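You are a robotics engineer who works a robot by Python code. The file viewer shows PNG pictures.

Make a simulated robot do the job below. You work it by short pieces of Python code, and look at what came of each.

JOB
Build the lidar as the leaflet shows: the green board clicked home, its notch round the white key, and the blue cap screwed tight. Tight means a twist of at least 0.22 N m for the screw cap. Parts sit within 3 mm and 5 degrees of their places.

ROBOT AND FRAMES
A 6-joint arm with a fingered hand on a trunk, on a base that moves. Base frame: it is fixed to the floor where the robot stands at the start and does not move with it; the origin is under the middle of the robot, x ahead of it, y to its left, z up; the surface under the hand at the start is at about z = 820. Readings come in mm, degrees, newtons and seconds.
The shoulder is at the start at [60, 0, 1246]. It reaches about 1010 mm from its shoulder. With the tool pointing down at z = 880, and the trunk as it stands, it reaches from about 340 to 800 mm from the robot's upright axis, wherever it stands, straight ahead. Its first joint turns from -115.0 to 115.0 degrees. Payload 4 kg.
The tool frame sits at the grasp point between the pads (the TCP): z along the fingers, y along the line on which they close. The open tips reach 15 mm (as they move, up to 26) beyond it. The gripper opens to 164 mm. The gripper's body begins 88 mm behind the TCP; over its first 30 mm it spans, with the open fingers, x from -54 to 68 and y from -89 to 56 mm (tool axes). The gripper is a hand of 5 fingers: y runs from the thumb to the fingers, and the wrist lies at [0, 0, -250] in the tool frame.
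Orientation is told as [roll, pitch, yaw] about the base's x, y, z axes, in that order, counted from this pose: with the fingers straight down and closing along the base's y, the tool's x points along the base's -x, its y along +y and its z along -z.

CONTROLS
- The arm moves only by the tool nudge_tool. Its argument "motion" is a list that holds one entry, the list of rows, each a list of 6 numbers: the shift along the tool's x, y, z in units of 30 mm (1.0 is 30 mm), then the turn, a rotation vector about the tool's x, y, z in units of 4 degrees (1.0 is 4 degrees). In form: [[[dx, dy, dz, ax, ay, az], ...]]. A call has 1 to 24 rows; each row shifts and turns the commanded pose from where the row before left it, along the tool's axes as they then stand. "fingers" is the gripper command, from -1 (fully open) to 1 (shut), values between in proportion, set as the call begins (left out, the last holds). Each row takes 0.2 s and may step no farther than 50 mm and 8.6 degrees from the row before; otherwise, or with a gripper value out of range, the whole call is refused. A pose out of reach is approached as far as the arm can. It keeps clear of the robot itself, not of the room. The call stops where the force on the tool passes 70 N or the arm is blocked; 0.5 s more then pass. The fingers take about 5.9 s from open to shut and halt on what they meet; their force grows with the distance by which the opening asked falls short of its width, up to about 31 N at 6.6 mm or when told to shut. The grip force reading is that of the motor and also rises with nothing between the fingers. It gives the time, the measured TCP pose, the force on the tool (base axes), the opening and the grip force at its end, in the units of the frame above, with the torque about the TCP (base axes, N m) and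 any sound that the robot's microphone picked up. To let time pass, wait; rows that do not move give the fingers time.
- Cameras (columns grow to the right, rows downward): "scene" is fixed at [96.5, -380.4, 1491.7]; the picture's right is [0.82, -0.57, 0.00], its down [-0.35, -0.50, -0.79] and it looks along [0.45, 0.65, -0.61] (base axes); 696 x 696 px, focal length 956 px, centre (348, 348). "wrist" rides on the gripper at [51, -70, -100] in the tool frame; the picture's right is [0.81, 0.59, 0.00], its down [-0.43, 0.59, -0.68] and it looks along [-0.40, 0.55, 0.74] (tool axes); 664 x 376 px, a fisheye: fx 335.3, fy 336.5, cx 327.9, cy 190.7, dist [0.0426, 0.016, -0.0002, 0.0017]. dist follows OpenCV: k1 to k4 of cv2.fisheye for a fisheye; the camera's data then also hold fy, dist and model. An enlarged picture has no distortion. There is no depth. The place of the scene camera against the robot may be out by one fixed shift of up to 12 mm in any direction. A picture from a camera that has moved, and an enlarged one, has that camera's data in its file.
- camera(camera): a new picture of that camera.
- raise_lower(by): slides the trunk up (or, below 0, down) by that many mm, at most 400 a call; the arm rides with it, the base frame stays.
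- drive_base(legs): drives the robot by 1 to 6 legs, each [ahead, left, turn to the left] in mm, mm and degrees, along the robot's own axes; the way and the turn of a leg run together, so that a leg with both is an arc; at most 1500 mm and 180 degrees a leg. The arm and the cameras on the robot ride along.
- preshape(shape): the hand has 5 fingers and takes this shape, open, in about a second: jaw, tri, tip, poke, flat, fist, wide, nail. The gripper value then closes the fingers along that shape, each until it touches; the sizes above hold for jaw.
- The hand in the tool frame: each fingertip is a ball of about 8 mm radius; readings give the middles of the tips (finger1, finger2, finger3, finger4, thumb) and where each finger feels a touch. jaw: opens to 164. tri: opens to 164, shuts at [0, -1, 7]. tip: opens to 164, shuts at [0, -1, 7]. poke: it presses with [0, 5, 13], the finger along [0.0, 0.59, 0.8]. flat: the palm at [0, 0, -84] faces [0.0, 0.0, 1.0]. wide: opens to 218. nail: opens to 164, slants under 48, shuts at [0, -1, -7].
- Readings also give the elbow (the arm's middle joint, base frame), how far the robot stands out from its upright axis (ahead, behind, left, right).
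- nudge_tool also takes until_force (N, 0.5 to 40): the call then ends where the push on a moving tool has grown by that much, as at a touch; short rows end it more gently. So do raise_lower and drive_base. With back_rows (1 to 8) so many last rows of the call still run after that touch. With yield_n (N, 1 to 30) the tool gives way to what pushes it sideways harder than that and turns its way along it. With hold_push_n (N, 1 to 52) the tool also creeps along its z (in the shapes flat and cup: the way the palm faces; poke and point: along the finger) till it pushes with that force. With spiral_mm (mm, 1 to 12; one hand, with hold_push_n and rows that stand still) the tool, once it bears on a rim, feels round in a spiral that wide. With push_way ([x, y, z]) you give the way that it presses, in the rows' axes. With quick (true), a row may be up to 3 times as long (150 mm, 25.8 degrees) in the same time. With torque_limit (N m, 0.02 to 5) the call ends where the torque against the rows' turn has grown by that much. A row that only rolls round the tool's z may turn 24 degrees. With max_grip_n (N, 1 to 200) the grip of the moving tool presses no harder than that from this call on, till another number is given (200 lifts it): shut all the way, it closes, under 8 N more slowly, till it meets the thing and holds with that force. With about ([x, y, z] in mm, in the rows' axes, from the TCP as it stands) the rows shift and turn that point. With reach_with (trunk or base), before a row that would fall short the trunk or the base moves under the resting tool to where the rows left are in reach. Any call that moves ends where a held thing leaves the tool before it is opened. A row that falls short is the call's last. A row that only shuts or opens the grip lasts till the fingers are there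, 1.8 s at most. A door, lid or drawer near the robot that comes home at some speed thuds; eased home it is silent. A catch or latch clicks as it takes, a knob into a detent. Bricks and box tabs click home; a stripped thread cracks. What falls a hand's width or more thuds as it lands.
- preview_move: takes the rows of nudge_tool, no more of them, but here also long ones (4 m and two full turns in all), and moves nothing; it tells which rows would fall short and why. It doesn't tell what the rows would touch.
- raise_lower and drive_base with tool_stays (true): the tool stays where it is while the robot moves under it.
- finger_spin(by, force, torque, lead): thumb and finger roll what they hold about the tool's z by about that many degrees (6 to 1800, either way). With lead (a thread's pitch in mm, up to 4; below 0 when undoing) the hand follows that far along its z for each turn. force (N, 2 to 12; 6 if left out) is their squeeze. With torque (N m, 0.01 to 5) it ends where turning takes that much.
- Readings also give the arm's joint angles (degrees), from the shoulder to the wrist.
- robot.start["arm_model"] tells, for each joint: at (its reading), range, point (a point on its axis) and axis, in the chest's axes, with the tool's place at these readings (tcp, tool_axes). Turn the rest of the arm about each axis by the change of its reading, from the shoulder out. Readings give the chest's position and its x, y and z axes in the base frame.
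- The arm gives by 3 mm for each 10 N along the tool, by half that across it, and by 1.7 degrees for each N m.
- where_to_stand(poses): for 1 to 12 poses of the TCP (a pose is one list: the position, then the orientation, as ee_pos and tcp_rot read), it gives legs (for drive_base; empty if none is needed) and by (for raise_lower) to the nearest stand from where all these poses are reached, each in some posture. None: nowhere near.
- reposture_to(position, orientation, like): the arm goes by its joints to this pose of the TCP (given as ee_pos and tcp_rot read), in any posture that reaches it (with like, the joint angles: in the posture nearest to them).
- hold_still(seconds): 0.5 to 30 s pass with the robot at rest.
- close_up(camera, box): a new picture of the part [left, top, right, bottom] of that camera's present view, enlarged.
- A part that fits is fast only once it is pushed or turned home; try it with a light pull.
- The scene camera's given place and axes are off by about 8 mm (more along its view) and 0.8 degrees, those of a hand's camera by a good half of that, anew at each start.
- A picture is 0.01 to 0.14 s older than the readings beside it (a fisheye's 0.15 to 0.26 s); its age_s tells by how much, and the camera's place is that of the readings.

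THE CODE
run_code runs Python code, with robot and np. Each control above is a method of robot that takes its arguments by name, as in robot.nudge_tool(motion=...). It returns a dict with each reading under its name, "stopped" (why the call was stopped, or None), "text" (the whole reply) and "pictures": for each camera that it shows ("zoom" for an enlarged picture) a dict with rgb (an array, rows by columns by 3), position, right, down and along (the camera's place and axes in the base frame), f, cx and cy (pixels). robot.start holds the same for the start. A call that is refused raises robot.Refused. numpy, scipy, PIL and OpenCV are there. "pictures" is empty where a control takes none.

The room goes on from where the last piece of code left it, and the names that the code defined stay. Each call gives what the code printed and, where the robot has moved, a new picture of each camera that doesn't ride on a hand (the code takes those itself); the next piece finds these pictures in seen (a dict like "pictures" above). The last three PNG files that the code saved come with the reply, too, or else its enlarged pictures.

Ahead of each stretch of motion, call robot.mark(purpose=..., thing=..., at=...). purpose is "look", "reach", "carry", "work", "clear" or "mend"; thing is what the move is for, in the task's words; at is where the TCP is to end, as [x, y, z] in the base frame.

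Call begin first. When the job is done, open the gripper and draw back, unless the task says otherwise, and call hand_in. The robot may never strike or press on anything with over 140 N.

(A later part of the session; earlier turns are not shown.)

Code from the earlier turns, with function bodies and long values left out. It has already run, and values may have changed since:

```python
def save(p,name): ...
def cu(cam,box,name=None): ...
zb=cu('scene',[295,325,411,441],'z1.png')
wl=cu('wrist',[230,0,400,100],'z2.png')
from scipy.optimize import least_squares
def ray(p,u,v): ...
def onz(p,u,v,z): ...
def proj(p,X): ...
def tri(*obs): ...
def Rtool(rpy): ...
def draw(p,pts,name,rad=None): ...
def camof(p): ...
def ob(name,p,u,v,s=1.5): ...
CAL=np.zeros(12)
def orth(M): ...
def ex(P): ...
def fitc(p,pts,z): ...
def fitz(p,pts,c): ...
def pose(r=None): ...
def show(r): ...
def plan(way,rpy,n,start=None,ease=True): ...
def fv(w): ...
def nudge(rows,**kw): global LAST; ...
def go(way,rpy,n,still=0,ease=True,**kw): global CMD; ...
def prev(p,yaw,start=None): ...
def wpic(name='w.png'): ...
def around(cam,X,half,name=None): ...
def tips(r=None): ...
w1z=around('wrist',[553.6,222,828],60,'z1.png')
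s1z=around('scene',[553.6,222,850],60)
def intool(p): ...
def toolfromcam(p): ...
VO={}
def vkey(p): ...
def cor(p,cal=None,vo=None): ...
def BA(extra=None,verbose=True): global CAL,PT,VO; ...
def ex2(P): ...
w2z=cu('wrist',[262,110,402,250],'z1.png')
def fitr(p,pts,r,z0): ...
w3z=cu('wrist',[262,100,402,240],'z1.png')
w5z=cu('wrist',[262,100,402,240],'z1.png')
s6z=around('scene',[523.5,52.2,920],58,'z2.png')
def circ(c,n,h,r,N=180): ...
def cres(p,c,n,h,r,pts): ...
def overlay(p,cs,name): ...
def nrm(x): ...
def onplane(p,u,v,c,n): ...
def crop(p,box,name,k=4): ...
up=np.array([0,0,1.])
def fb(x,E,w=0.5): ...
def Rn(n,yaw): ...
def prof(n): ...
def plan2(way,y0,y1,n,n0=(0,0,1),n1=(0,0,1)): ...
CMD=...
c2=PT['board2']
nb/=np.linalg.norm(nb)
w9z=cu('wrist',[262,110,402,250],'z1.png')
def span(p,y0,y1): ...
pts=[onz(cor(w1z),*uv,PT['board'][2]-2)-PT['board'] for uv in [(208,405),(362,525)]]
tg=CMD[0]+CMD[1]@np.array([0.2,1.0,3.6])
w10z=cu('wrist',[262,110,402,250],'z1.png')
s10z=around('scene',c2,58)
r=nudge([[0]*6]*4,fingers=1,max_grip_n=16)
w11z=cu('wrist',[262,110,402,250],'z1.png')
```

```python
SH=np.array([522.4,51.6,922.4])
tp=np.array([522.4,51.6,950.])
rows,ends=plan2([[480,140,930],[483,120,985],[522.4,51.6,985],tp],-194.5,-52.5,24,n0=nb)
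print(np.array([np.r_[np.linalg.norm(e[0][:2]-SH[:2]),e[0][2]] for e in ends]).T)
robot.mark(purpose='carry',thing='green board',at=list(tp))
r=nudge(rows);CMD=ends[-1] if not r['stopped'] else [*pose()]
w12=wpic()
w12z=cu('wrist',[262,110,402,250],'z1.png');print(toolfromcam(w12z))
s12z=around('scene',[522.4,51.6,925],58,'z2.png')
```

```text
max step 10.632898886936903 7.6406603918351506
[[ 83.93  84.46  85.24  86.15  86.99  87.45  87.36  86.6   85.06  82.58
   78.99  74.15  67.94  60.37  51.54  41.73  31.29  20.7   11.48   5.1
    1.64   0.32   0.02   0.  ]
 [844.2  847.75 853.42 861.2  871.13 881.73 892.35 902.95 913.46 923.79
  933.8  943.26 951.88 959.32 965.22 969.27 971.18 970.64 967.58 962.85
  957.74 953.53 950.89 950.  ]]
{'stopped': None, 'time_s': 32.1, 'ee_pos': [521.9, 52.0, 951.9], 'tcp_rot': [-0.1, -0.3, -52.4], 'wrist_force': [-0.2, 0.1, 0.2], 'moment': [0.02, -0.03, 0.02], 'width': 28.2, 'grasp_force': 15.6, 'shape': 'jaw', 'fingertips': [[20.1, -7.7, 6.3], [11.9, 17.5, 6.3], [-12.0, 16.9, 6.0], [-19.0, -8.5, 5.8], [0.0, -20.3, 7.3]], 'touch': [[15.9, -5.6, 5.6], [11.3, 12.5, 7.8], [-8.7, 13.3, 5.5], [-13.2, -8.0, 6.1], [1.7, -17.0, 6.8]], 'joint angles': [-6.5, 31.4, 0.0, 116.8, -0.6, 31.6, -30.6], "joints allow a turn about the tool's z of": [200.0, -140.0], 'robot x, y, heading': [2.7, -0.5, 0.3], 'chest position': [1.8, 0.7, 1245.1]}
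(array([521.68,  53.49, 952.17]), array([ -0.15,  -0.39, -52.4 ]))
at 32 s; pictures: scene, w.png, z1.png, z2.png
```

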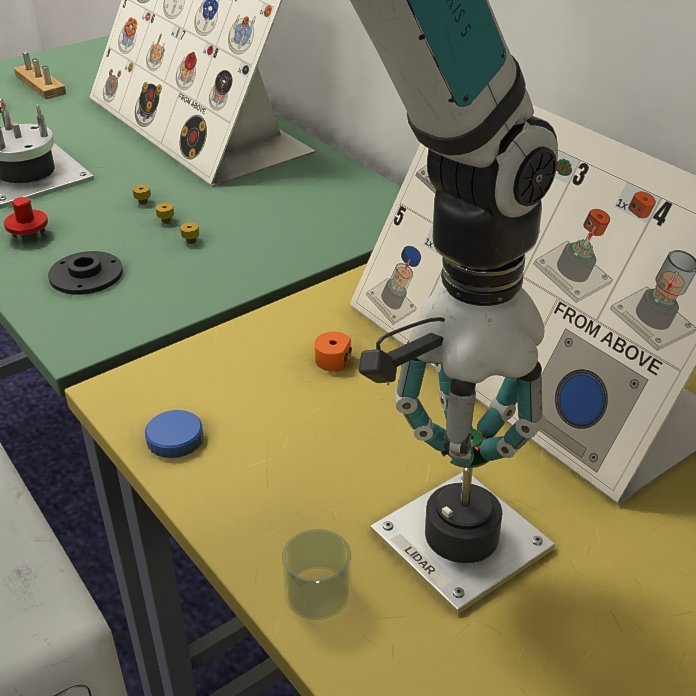

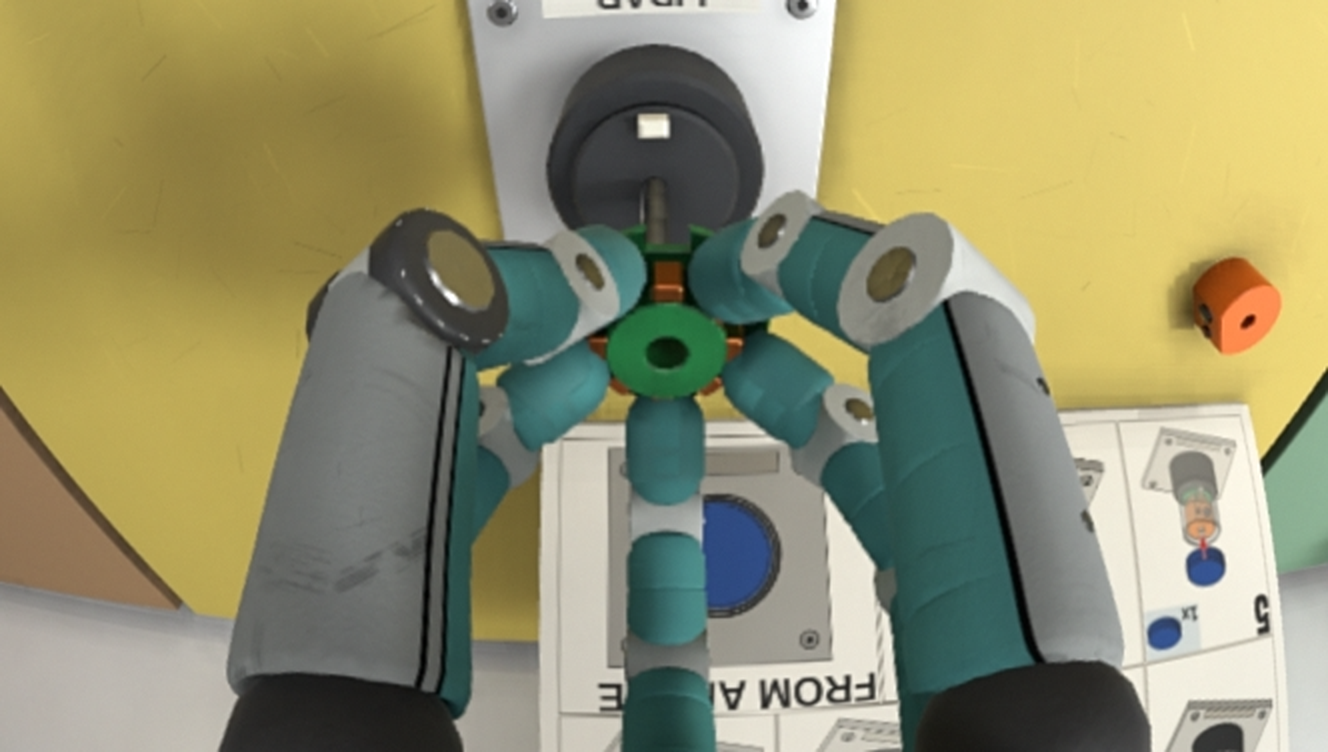

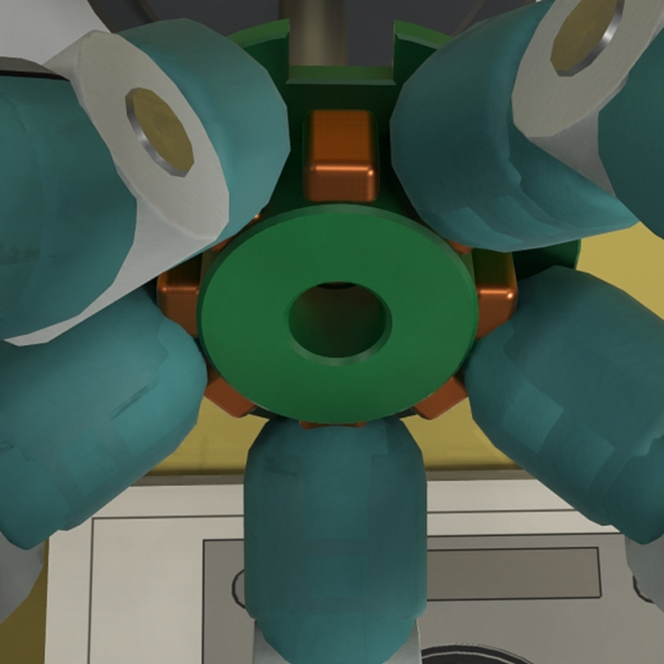

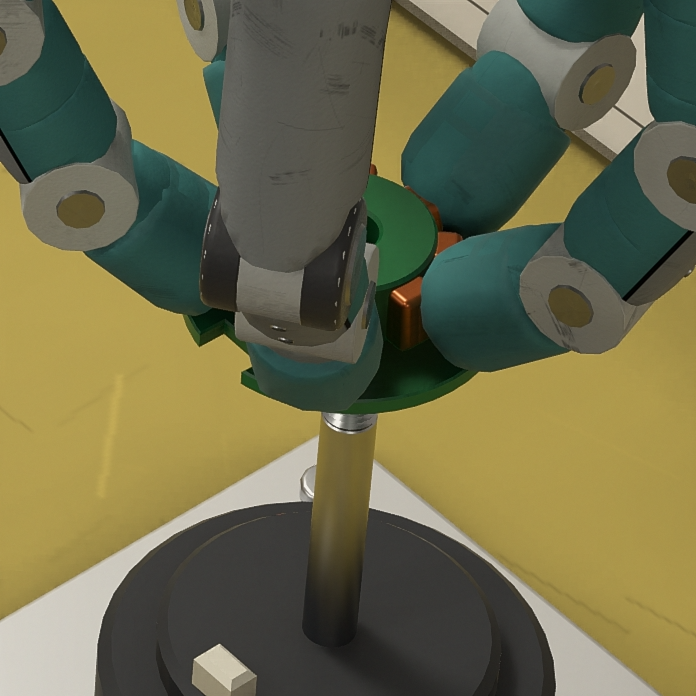

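```python
w12b=cu('wrist',[238,0,418,180],'z1.png')
w12h=cu('wrist',[584,118,654,188],'z2.png')
```

```text
at 32 s; pictures: z1.png, z2.png
```

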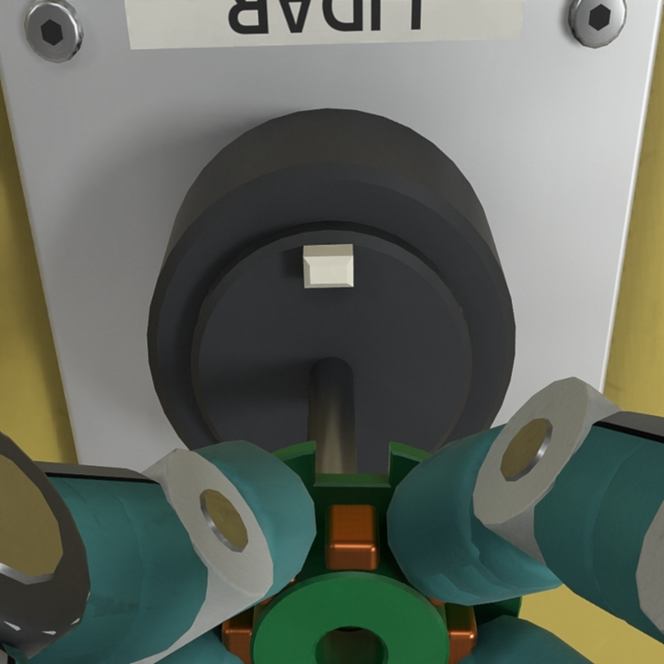

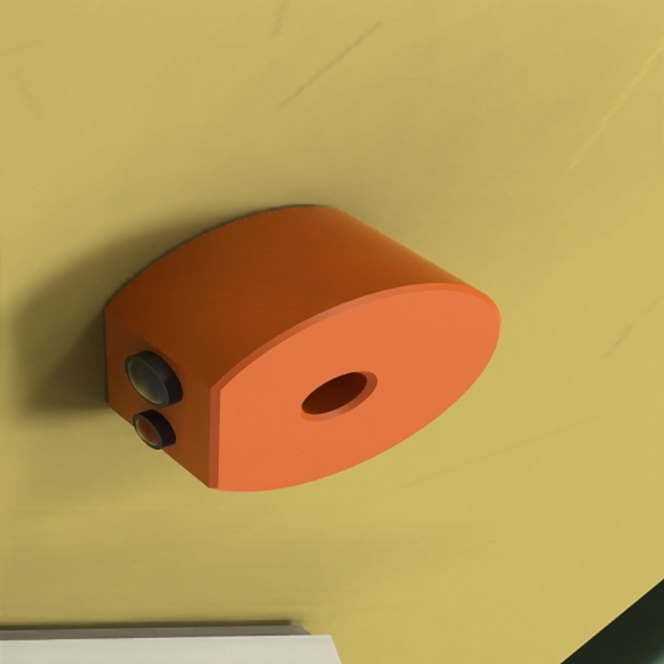

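```python
ob('s1',w12b,599,15,1.5);ob('s4',w12b,52,32,1.5);ob('head',w12h,339,396,5);ob('key',w12b,329,274,2)
def cen(p,pts,z):
    c=fitc(p,pts,z);print('circle',c);return proj(cor(p),np.r_[c[0],z])[0]
ob('plat',w12b,*cen(w12b,[(198,370),(466,365),(330,230),(232,275),(427,272),(215,430)],869),1.5)
ob('plat',wl,*cen(wl,[(232,222),(420,230),(325,126),(325,333)],869),1.5)
ob('plat',s6z,*cen(s6z,[(303,603),(329,621),(356,605)],869),2)
ob('shaft',s6z,354,338,1)
ob('hub3',w12z,339,323,2);ob('hub3',s12z,*cen(s12z,[(378,176),(420,197),(434,230),(422,263),(381,287)],946),4)
def ex3(P): return ex2(P)+list((P['plat']-P['shaft'])[:2]/0.1)
sol=BA(ex3)
h3=PT['hub3']
for z in (h3[2]-2,h3[2],h3[2]+2): print(z,fitc(w12z,[(203,322),(475,322),(338,216),(338,424)],z),fitc(s12z,[(378,176),(420,197),(434,230),(422,263),(381,287)],z))
E4=[(s12z,-13.7,22.7,[(242,387),(350,414),(420,405),(465,385),(199,347),(188,328)]),(w12z,-11.3,22.7,[(580,250)]),(w12z,-13.7,22.7,[(289,20),(395,20),(240,34),(445,34)])]
s=least_squares(lambda t:fb(np.r_[h3,t],E4,0),[0,0.]);print('tilt',np.degrees(np.arctan(s.x)),np.array(s.fun));n3=nrm(np.r_[h3,s.x])
Q=np.array([onplane(w12z,*uv,h3-11*n3,n3) for uv in [(287,84),(394,85),(286,38),(397,39)]]);d=Q.mean(0)-(h3-11*n3);print('notch',np.degrees(np.arctan2(d[1],d[0])),Q)
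Q=np.array([onz(cor(w12b),*uv,PT['key'][2]-1) for uv in [(304,259),(353,258),(354,287),(304,288)]]);d=Q.mean(0)-PT['plat'];print('key',np.degrees(np.arctan2(d[1],d[0])),Q)
d=PT['s1']-PT['s4'];print(np.degrees(np.arctan2(d[1],d[0]))-270)
print('bottom of hole',h3-14*n3,'shaft',PT['shaft'])
overlay(s12z,[circ(h3,n3,h,r,500) for h,r in((0,11.9),(0,4.7),(-13.7,22.7))]+[circ(PT['shaft'],up,h,3.8,100) for h in (0,-10,-53)],'z1.png')
```

```text
circle (array([522.34,  51.2 ]), np.float64(24.14), 0.31)
circle (array([522.11,  51.68]), np.float64(23.89), 0.04)
circle (array([523.04,  51.78]), np.float64(3.91), 0.0)
circle (array([522.22,  54.85]), np.float64(12.4), 0.22)
cal [ 8.2  -1.1   6.62  0.44 -0.53  0.23 -2.65 -1.54 -2.13  0.07  0.26  0.15] sd [2.12 1.78 2.89 0.12 0.14 0.15 0.44 0.47 0.81 0.14 0.14 0.16] cost 40.18734623489156 188
[(array([ 435.5,   51.8, 1052. ]), array([-0.19,  0.08,  0.09,  0.03, -0.01, -0.14])), (array([ 463. ,   -2.8, 1196.2]), array([-0.02, -0.24, -0.33, -0.02,  0.02,  0.08])), (array([497.5, 249.9, 993.3]), array([ 2.  ,  0.72,  0.9 , -0.02, -0.04,  0.09])), (array([524.8, 142.4, 939.8]), array([ 0.33, -0.27, -0.15, -0.01, -0.01, -0.01])), (array([528.4, 140. , 985.9]), array([ 0.33, -0.54, -0.47, -0.04, -0.03,  0.  ])), (array([549.7, 215.9, 968.1]), array([-0.36, -0.64,  0.68, -0.03,  0.02,  0.  ]))]
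board [550.23 222.82 835.95] [0.57 0.92 1.27]
board2 [478.89 123.18 840.18] [0.38 0.44 0.69]
c1 [461.51 108.53 827.74] [0.79 1.   1.66]
c2 [584.56  -4.94 827.74] [1.19 0.84 1.66]
cap [369.56 325.46 837.9 ] [0.84 1.07 1.14]
chip [534.84 233.37 827.15] [0.76 1.18 1.51]
head [576.3  340.79 847.79] [1.29 2.21 2.07]
hub3 [521.76  53.8  947.87] [0.94 0.53 1.11]
key [502.04  50.22 875.41] [0.73 0.53 1.49]
plat [522.44  51.2  869.46] [0.49 0.45 0.83]
s1 [472.88  96.46 832.9 ] [0.5  0.51 1.02]
s2 [572.44   5.68 832.89] [0.8  0.6  1.02]
s3 [567.86 101.04 832.9 ] [0.65 0.58 1.02]
s4 [477.56   1.11 832.9 ] [0.67 0.58 1.02]
scr [580.79 253.02 821.87] [0.8  1.07 1.21]
scr2 [507.39 238.62 821.87] [0.76 1.05 1.21]
scr3 [552.01 267.54 821.87] [0.87 1.18 1.21]
scr4 [531.09 324.88 821.87] [0.94 1.38 1.21]
shaft [522.48  51.18 923.06] [0.48 0.45 0.64]
945.8668693180915 (array([523.94,  53.9 ]), np.float64(12.35), 0.02) (array([522.39,  54.97]), np.float64(12.41), 0.22)
947.8668693180915 (array([522.24,  53.81]), np.float64(12.12), 0.02) (array([520.86,  53.37]), np.float64(12.36), 0.22)
949.8668693180915 (array([520.53,  53.72]), np.float64(11.89), 0.02) (array([519.33,  51.76]), np.float64(12.32), 0.22)
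tilt [-2.85 -2.41] [ 0.87  0.31  0.47  0.79  0.58  0.47 -0.4   0.15  0.18  0.14  0.23  0.  ]
notch -177.40009545673954 [[504.91  48.75 935.79]
 [504.53  58.06 936.16]
 [500.52  48.59 935.57]
 [500.14  58.05 935.95]]
key -177.41646007480588 [[500.38  46.24 874.41]
 [500.    54.16 874.41]
 [504.73  54.52 874.41]
 [505.12  46.29 874.41]]
-177.19063946094096
bottom of hole [522.46  54.39 933.9 ] shaft [522.48  51.18 923.06]
at 32 s; pictures: z1.png
```

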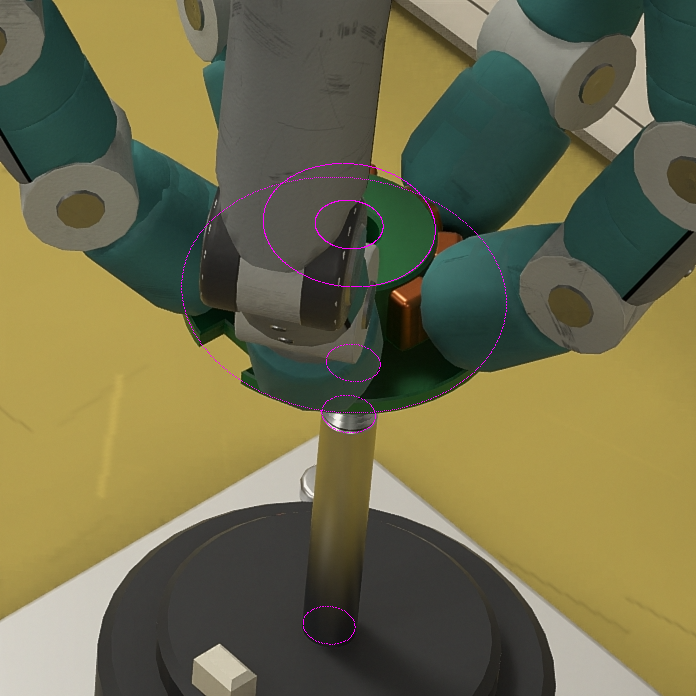

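```python
xy=CMD[0][:2]+[0.5,-2.65]
robot.mark(purpose='carry',thing='green board',at=[*xy,898])
r=go([[*xy,948],[*xy,945],[*xy,942],[*xy,922]],[0,0,-52.5],10,ease=False,until_force=4)
w13=cu('wrist',[238,30,418,210],'z1.png');print(toolfromcam(w13))
s13=around('scene',[522.4,51.6,900],58,'z2.png')
```

```text
{'stopped': "stopped in row 6: the force on the tool changed by as much as was asked; the commanded pose now lies on the row's line, as far along as the tool got", 'time_s': 33.8, 'ee_pos': [523.7, 50.0, 939.9], 'tcp_rot': [0.0, -0.3, -52.4], 'wrist_force': [0.8, 1.1, 0.0], 'moment': [-0.05, -0.04, 0.07], 'width': 28.2, 'grasp_force': 16.0, 'shape': 'jaw', 'fingertips': [[20.1, -7.7, 6.3], [12.6, 16.0, 5.4], [-12.0, 16.9, 6.0], [-19.7, -8.1, 5.4], [0.0, -20.3, 7.3]], 'touch': [[15.5, -6.0, 5.5], [11.6, 11.8, 7.2], [-8.6, 13.3, 6.8], [-14.9, -7.4, 5.4], [0.4, -16.7, 7.5]], 'joint angles': [-6.1, 33.0, 0.0, 116.5, -0.6, 30.3, -31.0], "joints allow a turn about the tool's z of": [200.0, -140.0], 'robot x, y, heading': [2.7, -0.5, 0.3], 'chest position': [1.9, 0.7, 1245.1], 'stopped in row 6': "the force on the tool changed by as much as was asked; the commanded pose now lies on the row's line, as far along as the tool got"}
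(array([521.64,  50.24, 940.64]), array([ -0.12,  -0.32, -52.39]))
at 34 s; pictures: scene, z1.png, z2.png
```

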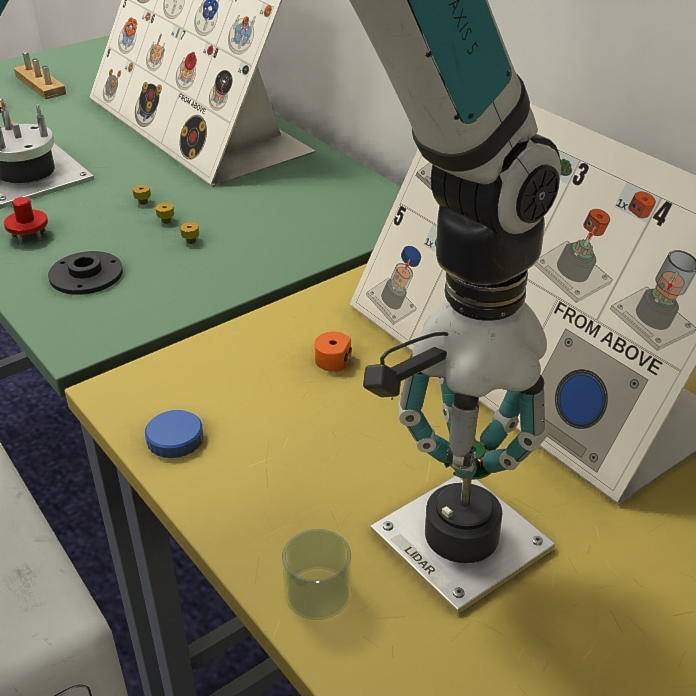

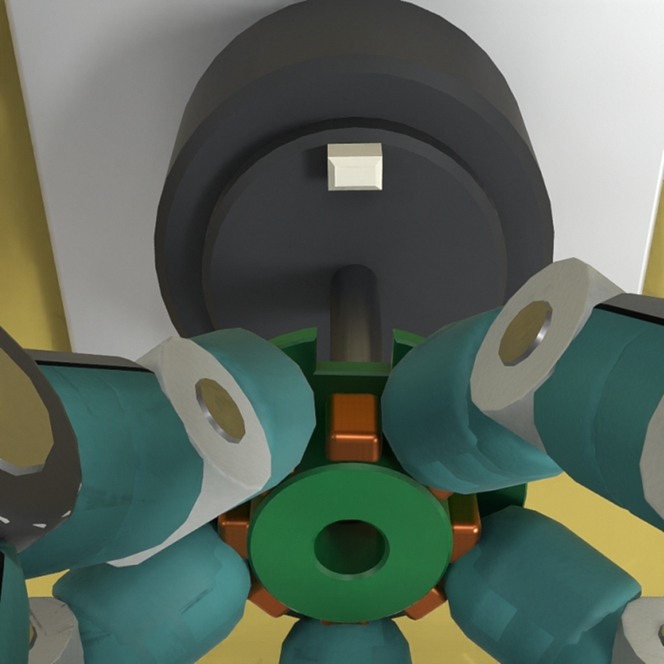

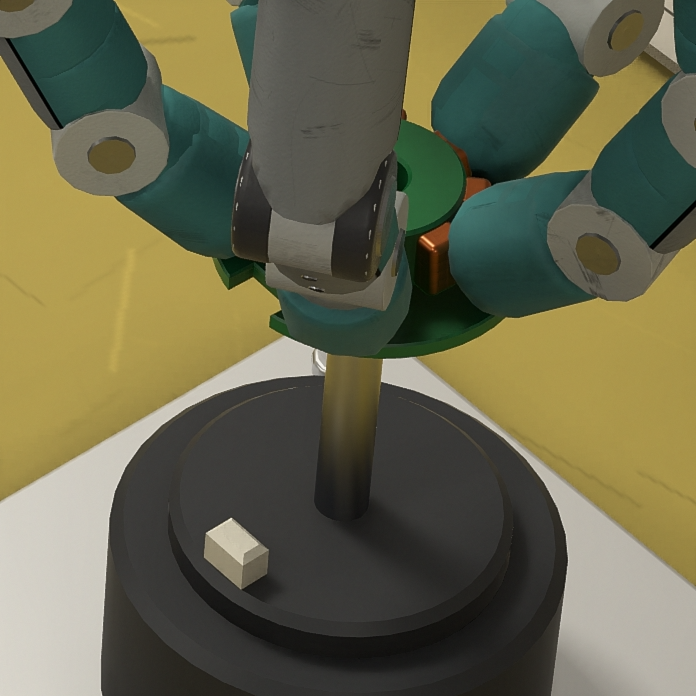

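```python
pl=fitc(w13,[(208,280),(507,280),(356,127),(250,175),(462,172)],869.4);print(pl,fitc(w13,[(331,285),(354,264),(378,285)],869.4))
for z in (935,936,937): print(z,onz(cor(w13),351.5,549,z),fitc(s13,[(406,120),(449,140),(464,175),(452,207),(409,231)],z))
print(fitc(s13,[(314,503),(341,520),(369,505)],869.4))
print(fitc(s13,[(271,331),(380,358),(450,349),(492,330),(228,291),(216,272)],922))
```

```text
(array([520.75,  52.34]), np.float64(24.5), 0.29) (array([521.67,  51.96]), np.float64(3.88), 0.0)
935 [522.93  50.71 935.  ] (array([523.66,  50.87]), np.float64(12.1), 0.24)
936 [522.08  50.66 936.  ] (array([522.9,  50.1]), np.float64(12.07), 0.24)
937 [521.23  50.62 937.  ] (array([522.15,  49.32]), np.float64(12.05), 0.24)
(array([522.9 ,  51.46]), np.float64(4.13), 0.0)
(array([522.92,  50.46]), np.float64(22.98), 0.17)
at 34 s; pictures: none, as the robot has not moved
```

```python
CMD=[np.array([*xy,939.0]),Rtool([0,0,-52.5])]
xy=xy+[0.2,1.0]
robot.mark(purpose='carry',thing='green board',at=[*xy,897])
rows=plan([[*xy,938.5]],[0,0,-52.5],1,ease=False)[0]+[[0,0,2/30,0,0,0]]*3+[[0,0,4.4/30,0,0,0]]*8
r=nudge(rows,until_force=6)
CMD=[np.array([*xy,897.3]),Rtool([0,0,-52.5])]
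w14=cu('wrist',[252,70,412,230],'z1.png');print(toolfromcam(w14))
s14=around('scene',[522.4,51.6,890],58,'z2.png')
```

```text
{'stopped': None, 'time_s': 36.6, 'ee_pos': [524.1, 50.4, 897.6], 'tcp_rot': [-0.1, -0.2, -52.4], 'wrist_force': [0.3, 2.1, 0.3], 'moment': [0.02, 0.02, -0.02], 'width': 28.2, 'grasp_force': 16.4, 'shape': 'jaw', 'fingertips': [[20.1, -7.7, 6.3], [12.6, 16.0, 5.4], [-12.0, 16.9, 6.0], [-18.1, -7.3, 5.2], [-0.1, -21.7, 5.9]], 'touch': [[15.6, -5.9, 6.4], [10.3, 12.4, 8.7], [-9.4, 12.8, 5.4], [-14.3, -7.0, 4.0], [0.0, -17.2, 6.9]], 'joint angles': [-6.1, 39.0, 0.0, 115.0, -0.6, 26.0, -30.9], "joints allow a turn about the tool's z of": [200.0, -140.0], 'robot x, y, heading': [2.7, -0.5, 0.3], 'chest position': [1.9, 0.9, 1245.1]}
(array([522.52,  51.19, 898.44]), array([ -0.16,  -0.25, -52.47]))
at 37 s; pictures: scene, z1.png, z2.png
```

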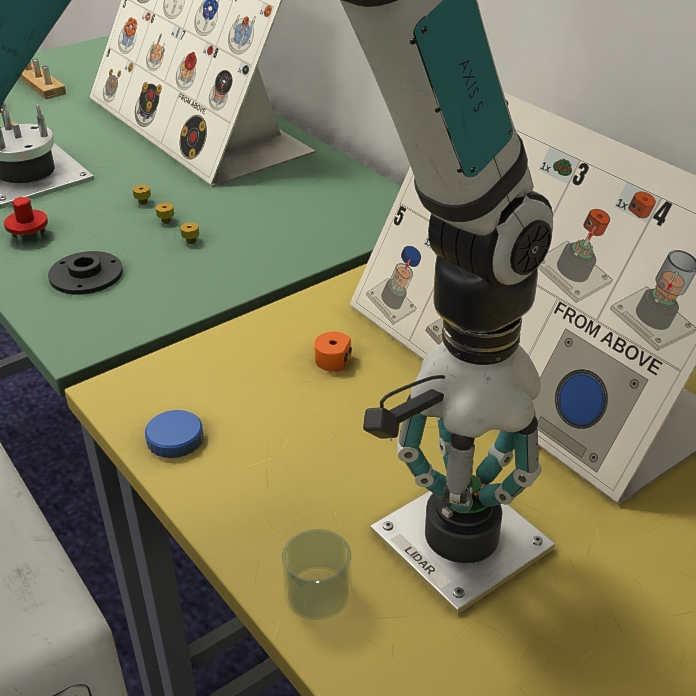

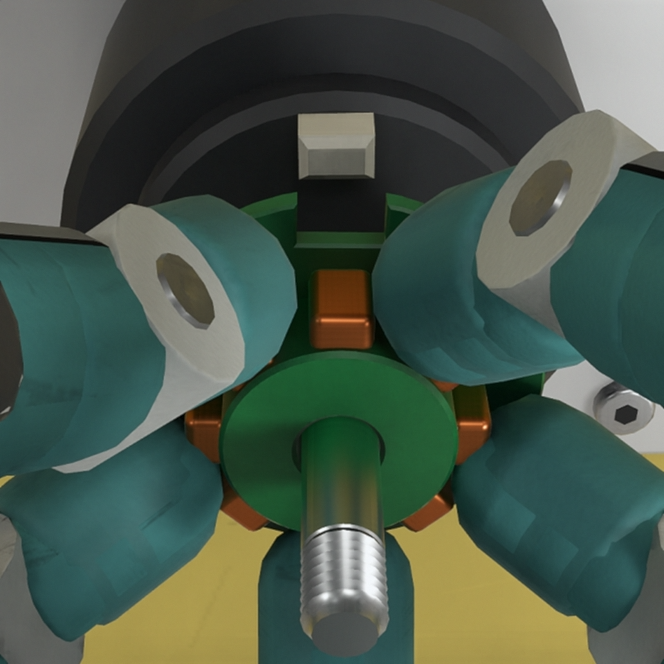

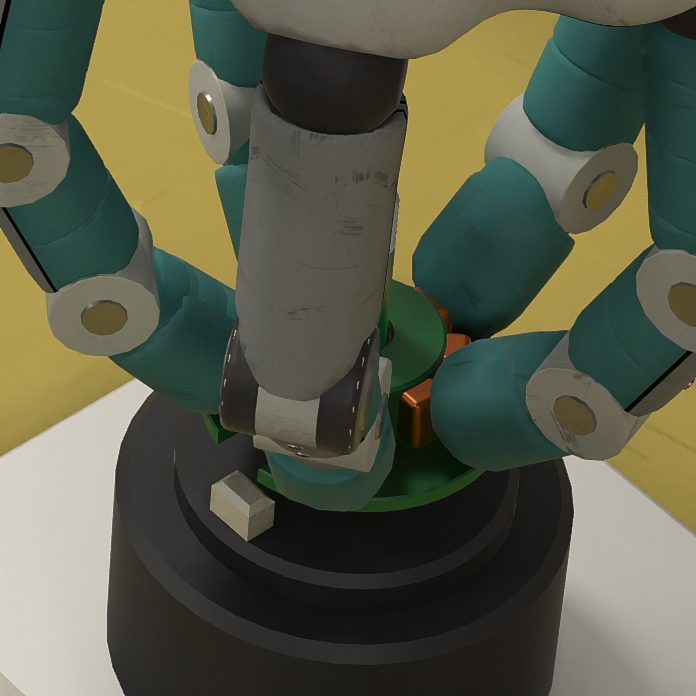

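```python
xy=xy+[0.0,0.4]
robot.mark(purpose='work',thing='green board',at=[*xy,886])
rows=plan([[*xy,895]],[0,0,-51.4],1,ease=False)[0]+[[0,0,1.3/30,0,0,0]]*12
r=nudge(rows,until_force=16,max_grip_n=20)
w15=cu('wrist',[252,70,412,230],'z1.png');print(toolfromcam(w15))
s15=around('scene',[522.4,51.6,890],58,'z2.png')
```

```text
{'stopped': "stopped in row 13: the force on the tool changed by as much as was asked; the commanded pose now lies on the row's line, as far along as the tool got", 'time_s': 39.8, 'ee_pos': [524.6, 50.5, 887.6], 'tcp_rot': [0.0, 0.5, -51.2], 'wrist_force': [-1.7, -1.8, 2.2], 'moment': [0.11, 0.19, 0.14], 'width': 29.1, 'grasp_force': 20.3, 'shape': 'jaw', 'fingertips': [[16.3, -8.5, 3.7], [13.3, 17.3, 6.9], [-12.4, 17.5, 5.4], [-18.1, -7.3, 5.2], [-0.3, -20.2, 5.7]], 'touch': [[14.7, -5.9, 7.2], [11.2, 13.4, 7.2], [-9.2, 13.5, 5.9], [-14.0, -7.2, 6.6], [1.3, -16.4, 6.0]], 'joint angles': [-5.8, 40.5, 0.0, 114.4, 1.1, 25.3, -34.1], "joints allow a turn about the tool's z of": [200.0, -140.0], 'robot x, y, heading': [2.7, -0.5, 0.3], 'chest position': [1.9, 1.1, 1246.6], 'heard': 'snap', 'stopped in row 13': "the force on the tool changed by as much as was asked; the commanded pose now lies on the row's line, as far along as the tool got"}
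(array([522.97,  50.29, 887.86]), array([  0.13,   0.46, -51.19]))
at 40 s; pictures: scene, z1.png, z2.png
```

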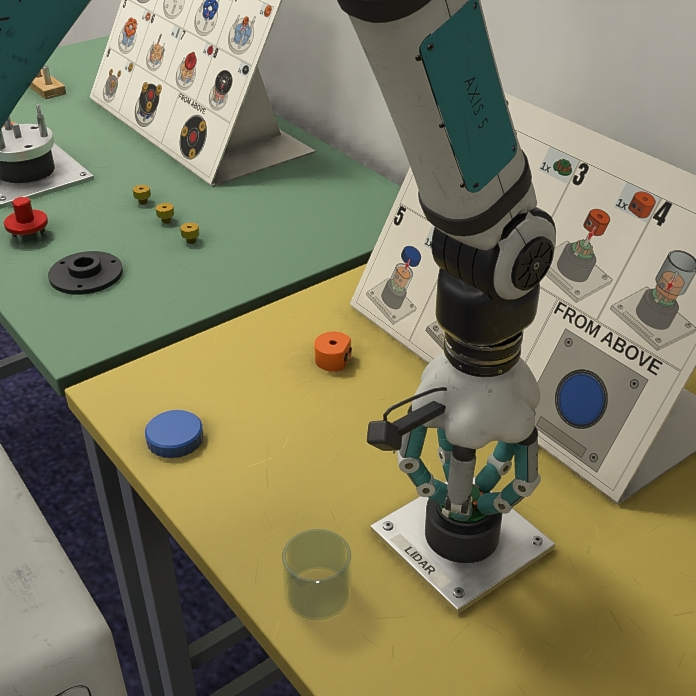

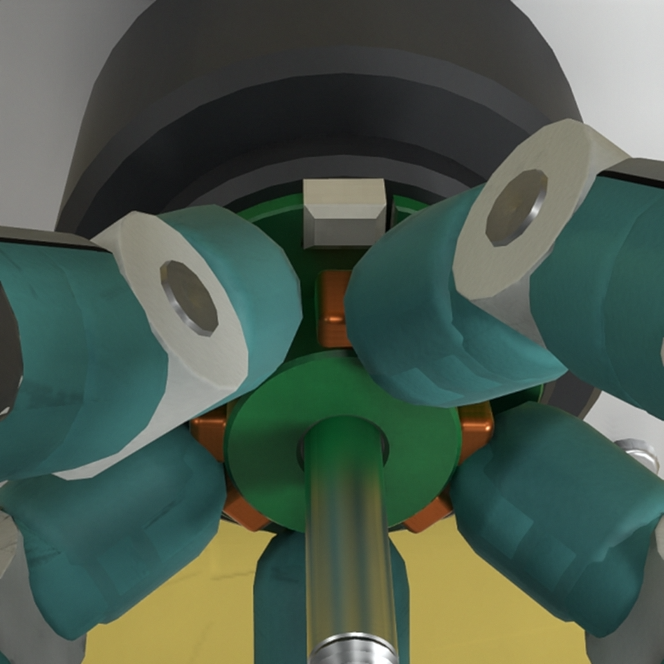

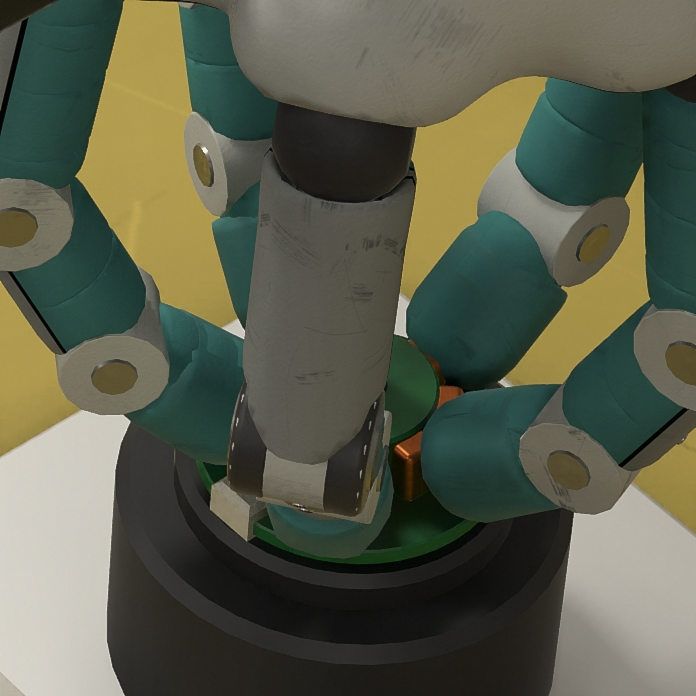

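```python
robot.mark(purpose='work',thing='green board',at=[523.3,50.5,889])
r=nudge([[0,0,-0.7/30,0,0,0]]*5,until_force=5)
w16=cu('wrist',[252,70,412,230],'z1.png');print(toolfromcam(w16))
s16=around('scene',[522.4,51.6,890],58,'z2.png')
```

```text
{'stopped': "stopped in row 5: the force on the tool changed by as much as was asked; the commanded pose now lies on the row's line, as far along as the tool got", 'time_s': 41.2, 'ee_pos': [523.7, 49.7, 893.5], 'tcp_rot': [0.0, 0.1, -51.1], 'wrist_force': [-0.3, -1.5, 8.5], 'moment': [-0.07, 0.04, 0.0], 'width': 27.4, 'grasp_force': 19.7, 'shape': 'jaw', 'fingertips': [[17.8, -6.0, 4.8], [10.4, 15.5, 5.2], [-11.0, 14.3, 4.8], [-13.9, -9.0, 4.3], [0.3, -15.7, 3.2]], 'touch': [[16.7, -5.3, 12.3], [11.3, 12.9, 13.0], [-8.7, 13.9, 12.5], [-13.5, -6.6, 11.8], [1.0, -15.7, 11.8]], 'joint angles': [-6.0, 39.9, 0.0, 114.6, 0.1, 25.5, -33.0], "joints allow a turn about the tool's z of": [200.0, -140.0], 'robot x, y, heading': [2.7, -0.5, 0.3], 'chest position': [1.4, 1.0, 1246.8], 'stopped in row 5': "the force on the tool changed by as much as was asked; the commanded pose now lies on the row's line, as far along as the tool got"}
(array([522.78,  50.91, 892.62]), array([ -0.08,   0.1 , -51.16]))
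at 41 s; pictures: scene, z1.png, z2.png
```

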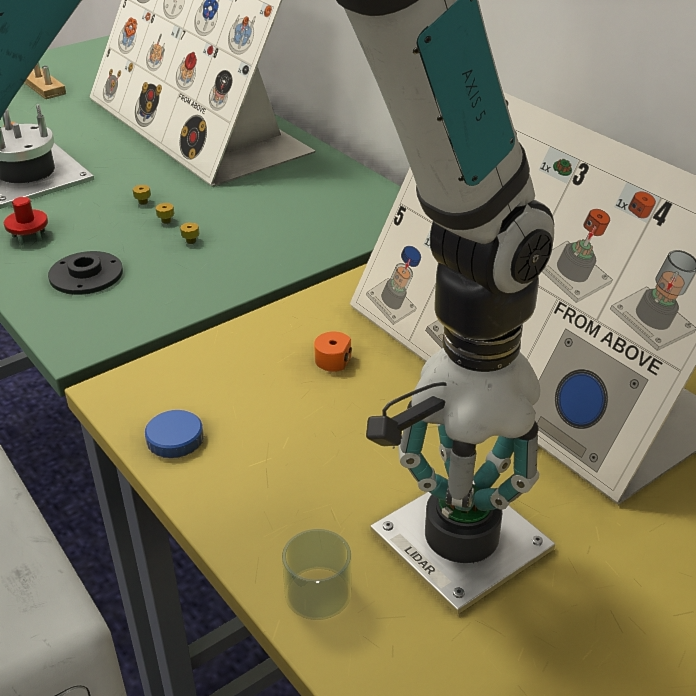

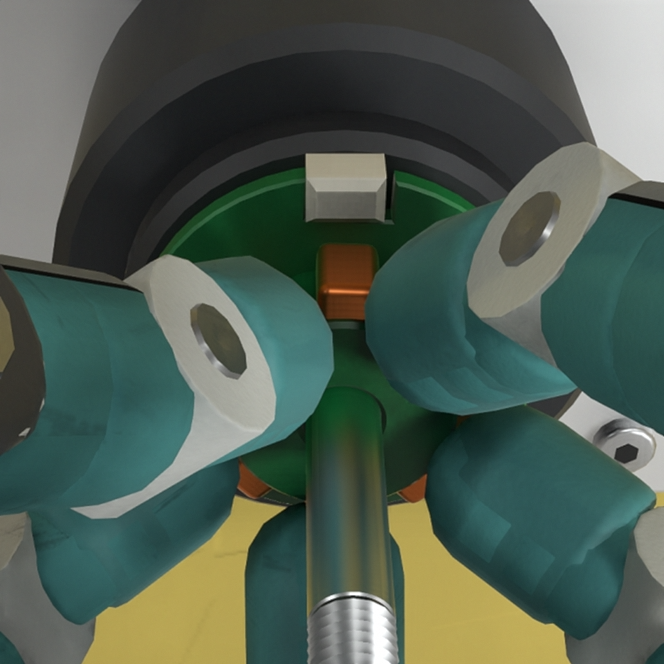

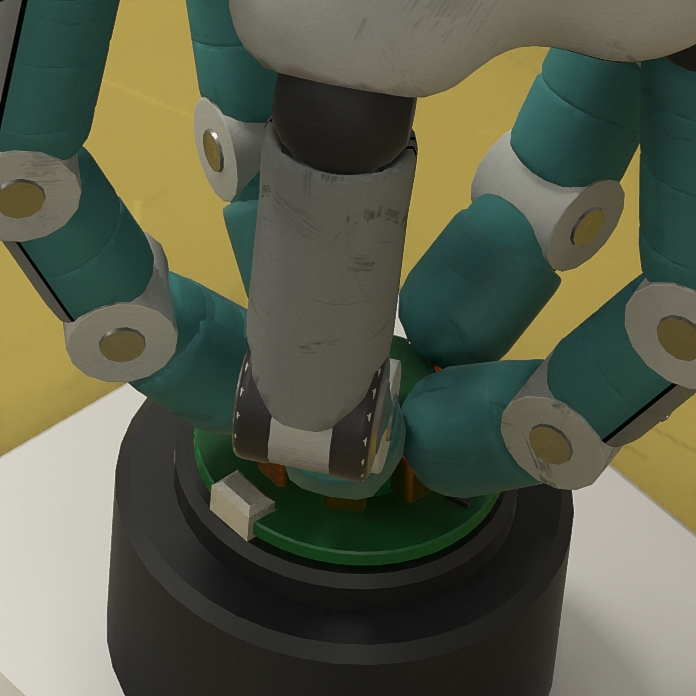

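```python
CMD=[np.array([523.2,50.4,892.0]),Rtool([0,0,-51.3])]
robot.mark(purpose='clear',thing='green board',at=[523.2,50.4,900])
r=go([[523.2,50.4,900]],[0,0,-51.3],3,ease=False,fingers=fv(60))
Hd=np.array([576.3,340.8,847.8])
robot.mark(purpose='reach',thing='orange head',at=[576.3,340.8,890])
rows,ends=plan2([[523.2,50.4,985],[523,60,1000],[576,340,975],[576.3,340.8,890]],-51.3,0.7,20)
print(np.array([np.r_[np.linalg.norm(e[0][:2]-SH[:2]),e[0][2]] for e in ends]).T)
r=nudge(rows);CMD=ends[-1]
w17=wpic(None)
w17z=cu('wrist',[262,60,402,200],'z1.png');print(toolfromcam(w17z))
s17=around('scene',[522.4,51.6,890],58,'z2.png')
s17h=around('scene',[576,341,860],58,'z3.png')
```

```text
{'stopped': None, 'time_s': 42.3, 'ee_pos': [522.9, 50.0, 897.1], 'tcp_rot': [0.0, 0.1, -51.1], 'wrist_force': [-0.2, -0.8, -0.2], 'moment': [-0.02, -0.01, -0.02], 'width': 61.8, 'grasp_force': 0.1, 'shape': 'jaw', 'fingertips': [[36.2, -12.4, 6.0], [21.7, 30.9, 6.1], [-22.0, 31.0, 5.8], [-35.8, -12.5, 6.1], [0.1, -39.1, 6.0]], 'joint angles': [-6.0, 39.1, 0.0, 115.1, 0.3, 25.8, -33.0], "joints allow a turn about the tool's z of": [200.0, -140.0], 'robot x, y, heading': [2.7, -0.5, 0.3], 'chest position': [2.1, 1.4, 1246.7]}
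max step 25.705007270852285 3.5374149659864043
[[  1.44   1.33   0.93   4.51  19.44  43.03  68.46  94.15 119.8  145.28
  170.54 195.49 219.99 243.77 264.38 279.48 288.82 293.01 294.09 294.18]
 [903.6  912.34 926.19 944.62 963.13 972.96 976.56 976.89 975.12 971.76
  966.98 960.8  953.04 943.29 931.91 919.96 908.29 898.47 892.14 890.  ]]
{'stopped': None, 'time_s': 46.6, 'ee_pos': [576.9, 340.5, 886.8], 'tcp_rot': [-0.1, 0.0, 0.5], 'wrist_force': [-0.3, -0.2, 0.4], 'moment': [0.0, 0.0, 0.01], 'width': 60.9, 'grasp_force': 0.0, 'shape': 'jaw', 'fingertips': [[36.2, -12.4, 6.0], [21.7, 30.9, 6.1], [-22.0, 31.0, 5.8], [-35.8, -12.5, 6.1], [0.4, -37.3, 5.9]], 'joint angles': [-33.3, 56.2, 0.0, 81.2, -0.1, 42.6, -57.1], "joints allow a turn about the tool's z of": [230.0, -110.0], 'robot x, y, heading': [2.7, -0.5, 0.3], 'chest position': [2.3, 3.0, 1245.1]}
(array([576.86, 342.54, 886.6 ]), array([-0.2 ,  0.06,  0.48]))
at 47 s; pictures: scene, z1.png, z2.png, z3.png
```

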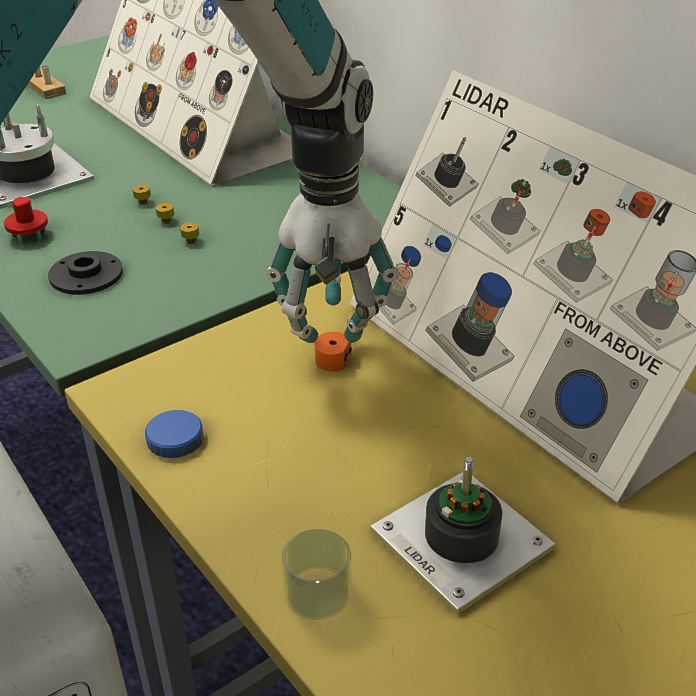

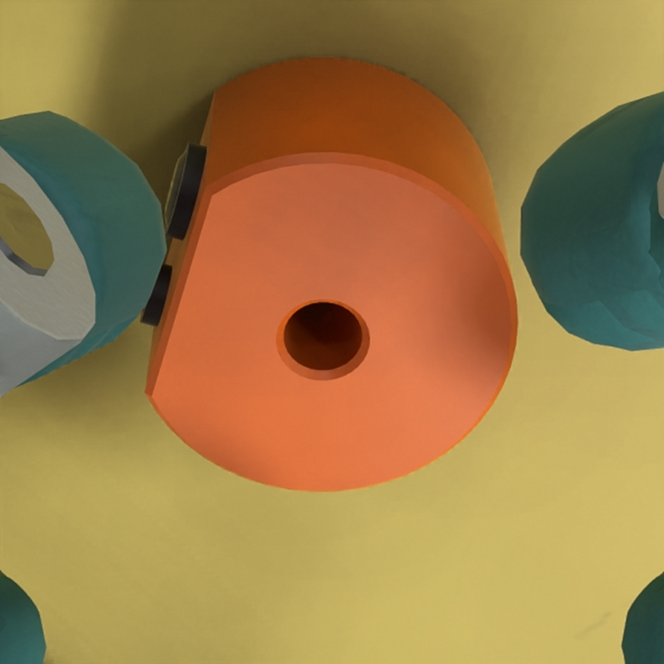

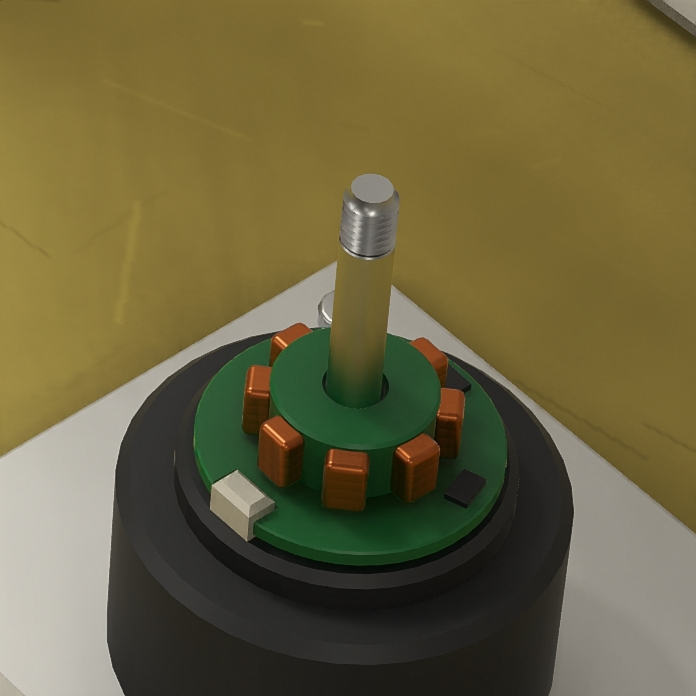

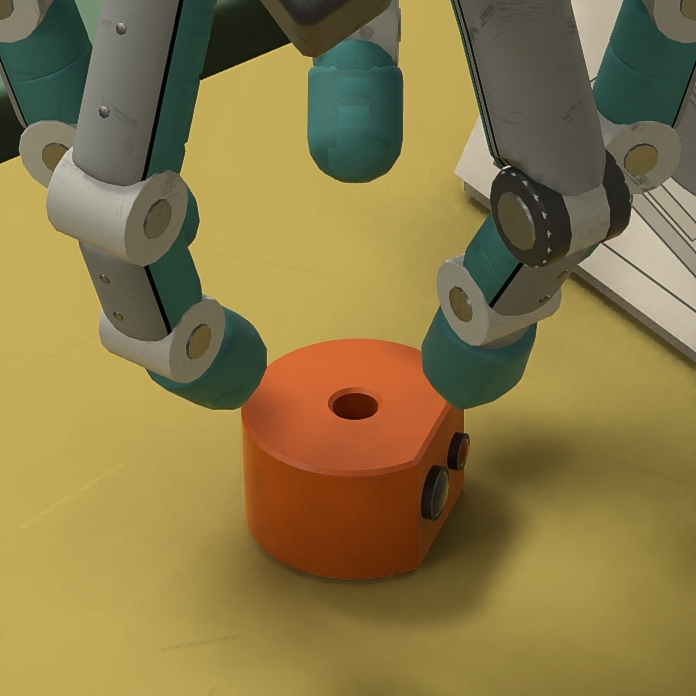

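```python
ob('head',w17z,323,339,2)
sol=BA(ex3,verbose=False);print(CAL,{k:PT[k] for k in('head','scr','shaft','plat','cap')},VO[vkey(w17z)])
ax=onz(cor(s17),372,188,PT['shaft'][2]);print(ax)
print('hub top on base',fitz(s17,[(273,385),(436,386),(354,446),(300,430),(410,430)],ax),'platform',fitz(s17,[(345,572),(181,455),(270,560),(440,553)],ax))
Hd=PT['head']
print(fitc(w17z,[(330,163),(511,325),(322,490),(200,450),(450,215),(450,445)],Hd[2]),fitc(s17h,[(246,405),(355,339),(350,470),(280,453)],Hd[2]))
A_,B_=onz(cor(w17z),212,196,Hd[2]),onz(cor(w17z),153,394,Hd[2]);d=B_-A_;print('flat',np.degrees(np.arctan2(d[1],d[0]))-90)
```

```text
[ 8.14 -1.12  6.7   0.44 -0.52  0.23 -2.65 -1.53 -2.11  0.08  0.26  0.15] {'head': array([576.21, 340.57, 847.96]), 'scr': array([580.77, 252.96, 821.92]), 'shaft': array([522.47,  51.18, 923.07]), 'plat': array([522.44,  51.2 , 869.47]), 'cap': array([369.59, 325.42, 837.93])} [-0.02  0.04  0.02  0.    0.    0.  ]
[522.66  51.15 923.07]
hub top on base (np.float64(883.3), (array([522.6 ,  51.21]), np.float64(11.84), 0.26)) platform (np.float64(868.3), (array([521.57,  52.19]), np.float64(22.93), 0.25))
(array([576.44, 340.74]), np.float64(19.99), 0.25) (array([576.35, 340.37]), np.float64(20.49), 0.0)
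flat -53.295362035668305
at 47 s; pictures: none, as the robot has not moved
```

```python
tg=CMD[0]+[-0.65,-1.9,-43]
robot.mark(purpose='reach',thing='orange head',at=[576.2,340.6,843.6])
r=go([[tg[0],tg[1],872],tg],[0,0,0.9],7,fingers=fv(52))
r=nudge([[0]*6]*3,fingers=1,max_grip_n=16)
print(np.linalg.norm(np.array(r['fingertips'])[:,:2],axis=1),[None if t is None else round(np.hypot(*t[:2]),1) for t in r.get('touch',[])])
w18=cu('wrist',[262,120,402,260],'z1.png');print(toolfromcam(w18))
s18=around('scene',[576,341,860],58,'z2.png')
```

```text
{'stopped': None, 'time_s': 48.5, 'ee_pos': [575.7, 339.2, 843.6], 'tcp_rot': [-0.1, -0.1, 0.4], 'wrist_force': [1.1, 0.8, -0.8], 'moment': [-0.04, 0.02, -0.01], 'width': 52.6, 'grasp_force': 0.1, 'shape': 'jaw', 'fingertips': [[32.6, -10.3, 6.2], [20.7, 27.9, 7.4], [-19.7, 28.3, 7.1], [-32.6, -10.1, 6.1], [0.1, -34.0, 5.9]], 'joint angles': [-33.3, 61.1, 0.0, 79.2, -0.1, 39.7, -57.1], "joints allow a turn about the tool's z of": [230.0, -110.0], 'robot x, y, heading': [2.7, -0.5, 0.3], 'chest position': [2.3, 3.0, 1245.1]}
{'stopped': None, 'time_s': 50.0, 'ee_pos': [575.3, 338.7, 843.4], 'tcp_rot': [-0.1, -0.1, 0.4], 'wrist_force': [-0.3, 0.2, 0.9], 'mean force': [-0.01, -0.49, 0.3], 'moment': [0.01, -0.04, 0.0], 'width': 37.1, 'grasp_force': 16.0, 'shape': 'jaw', 'fingertips': [[24.5, -7.3, 6.2], [16.0, 22.3, 6.7], [-16.3, 20.7, 7.1], [-24.8, -7.6, 6.3], [-0.5, -26.0, 6.4]], 'touch': [[20.9, -5.2, 6.3], [12.9, 17.6, 5.8], [-12.4, 17.4, 7.1], [-20.0, -5.9, 5.9], [1.7, -21.1, 5.8]], 'joint angles': [-33.2, 61.0, 0.0, 79.3, -0.1, 39.6, -57.1], "joints allow a turn about the tool's z of": [230.0, -110.0], 'robot x, y, heading': [2.7, -0.5, 0.3], 'chest position': [2.4, 3.1, 1245.1]}
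[25.56 27.45 26.35 25.94 26.  ] [np.float64(21.5), np.float64(21.8), np.float64(21.4), np.float64(20.9), np.float64(21.2)]
(array([575.31, 340.56, 844.36]), array([-0.11,  0.01,  0.42]))
at 50 s; pictures: scene, z1.png, z2.png
```

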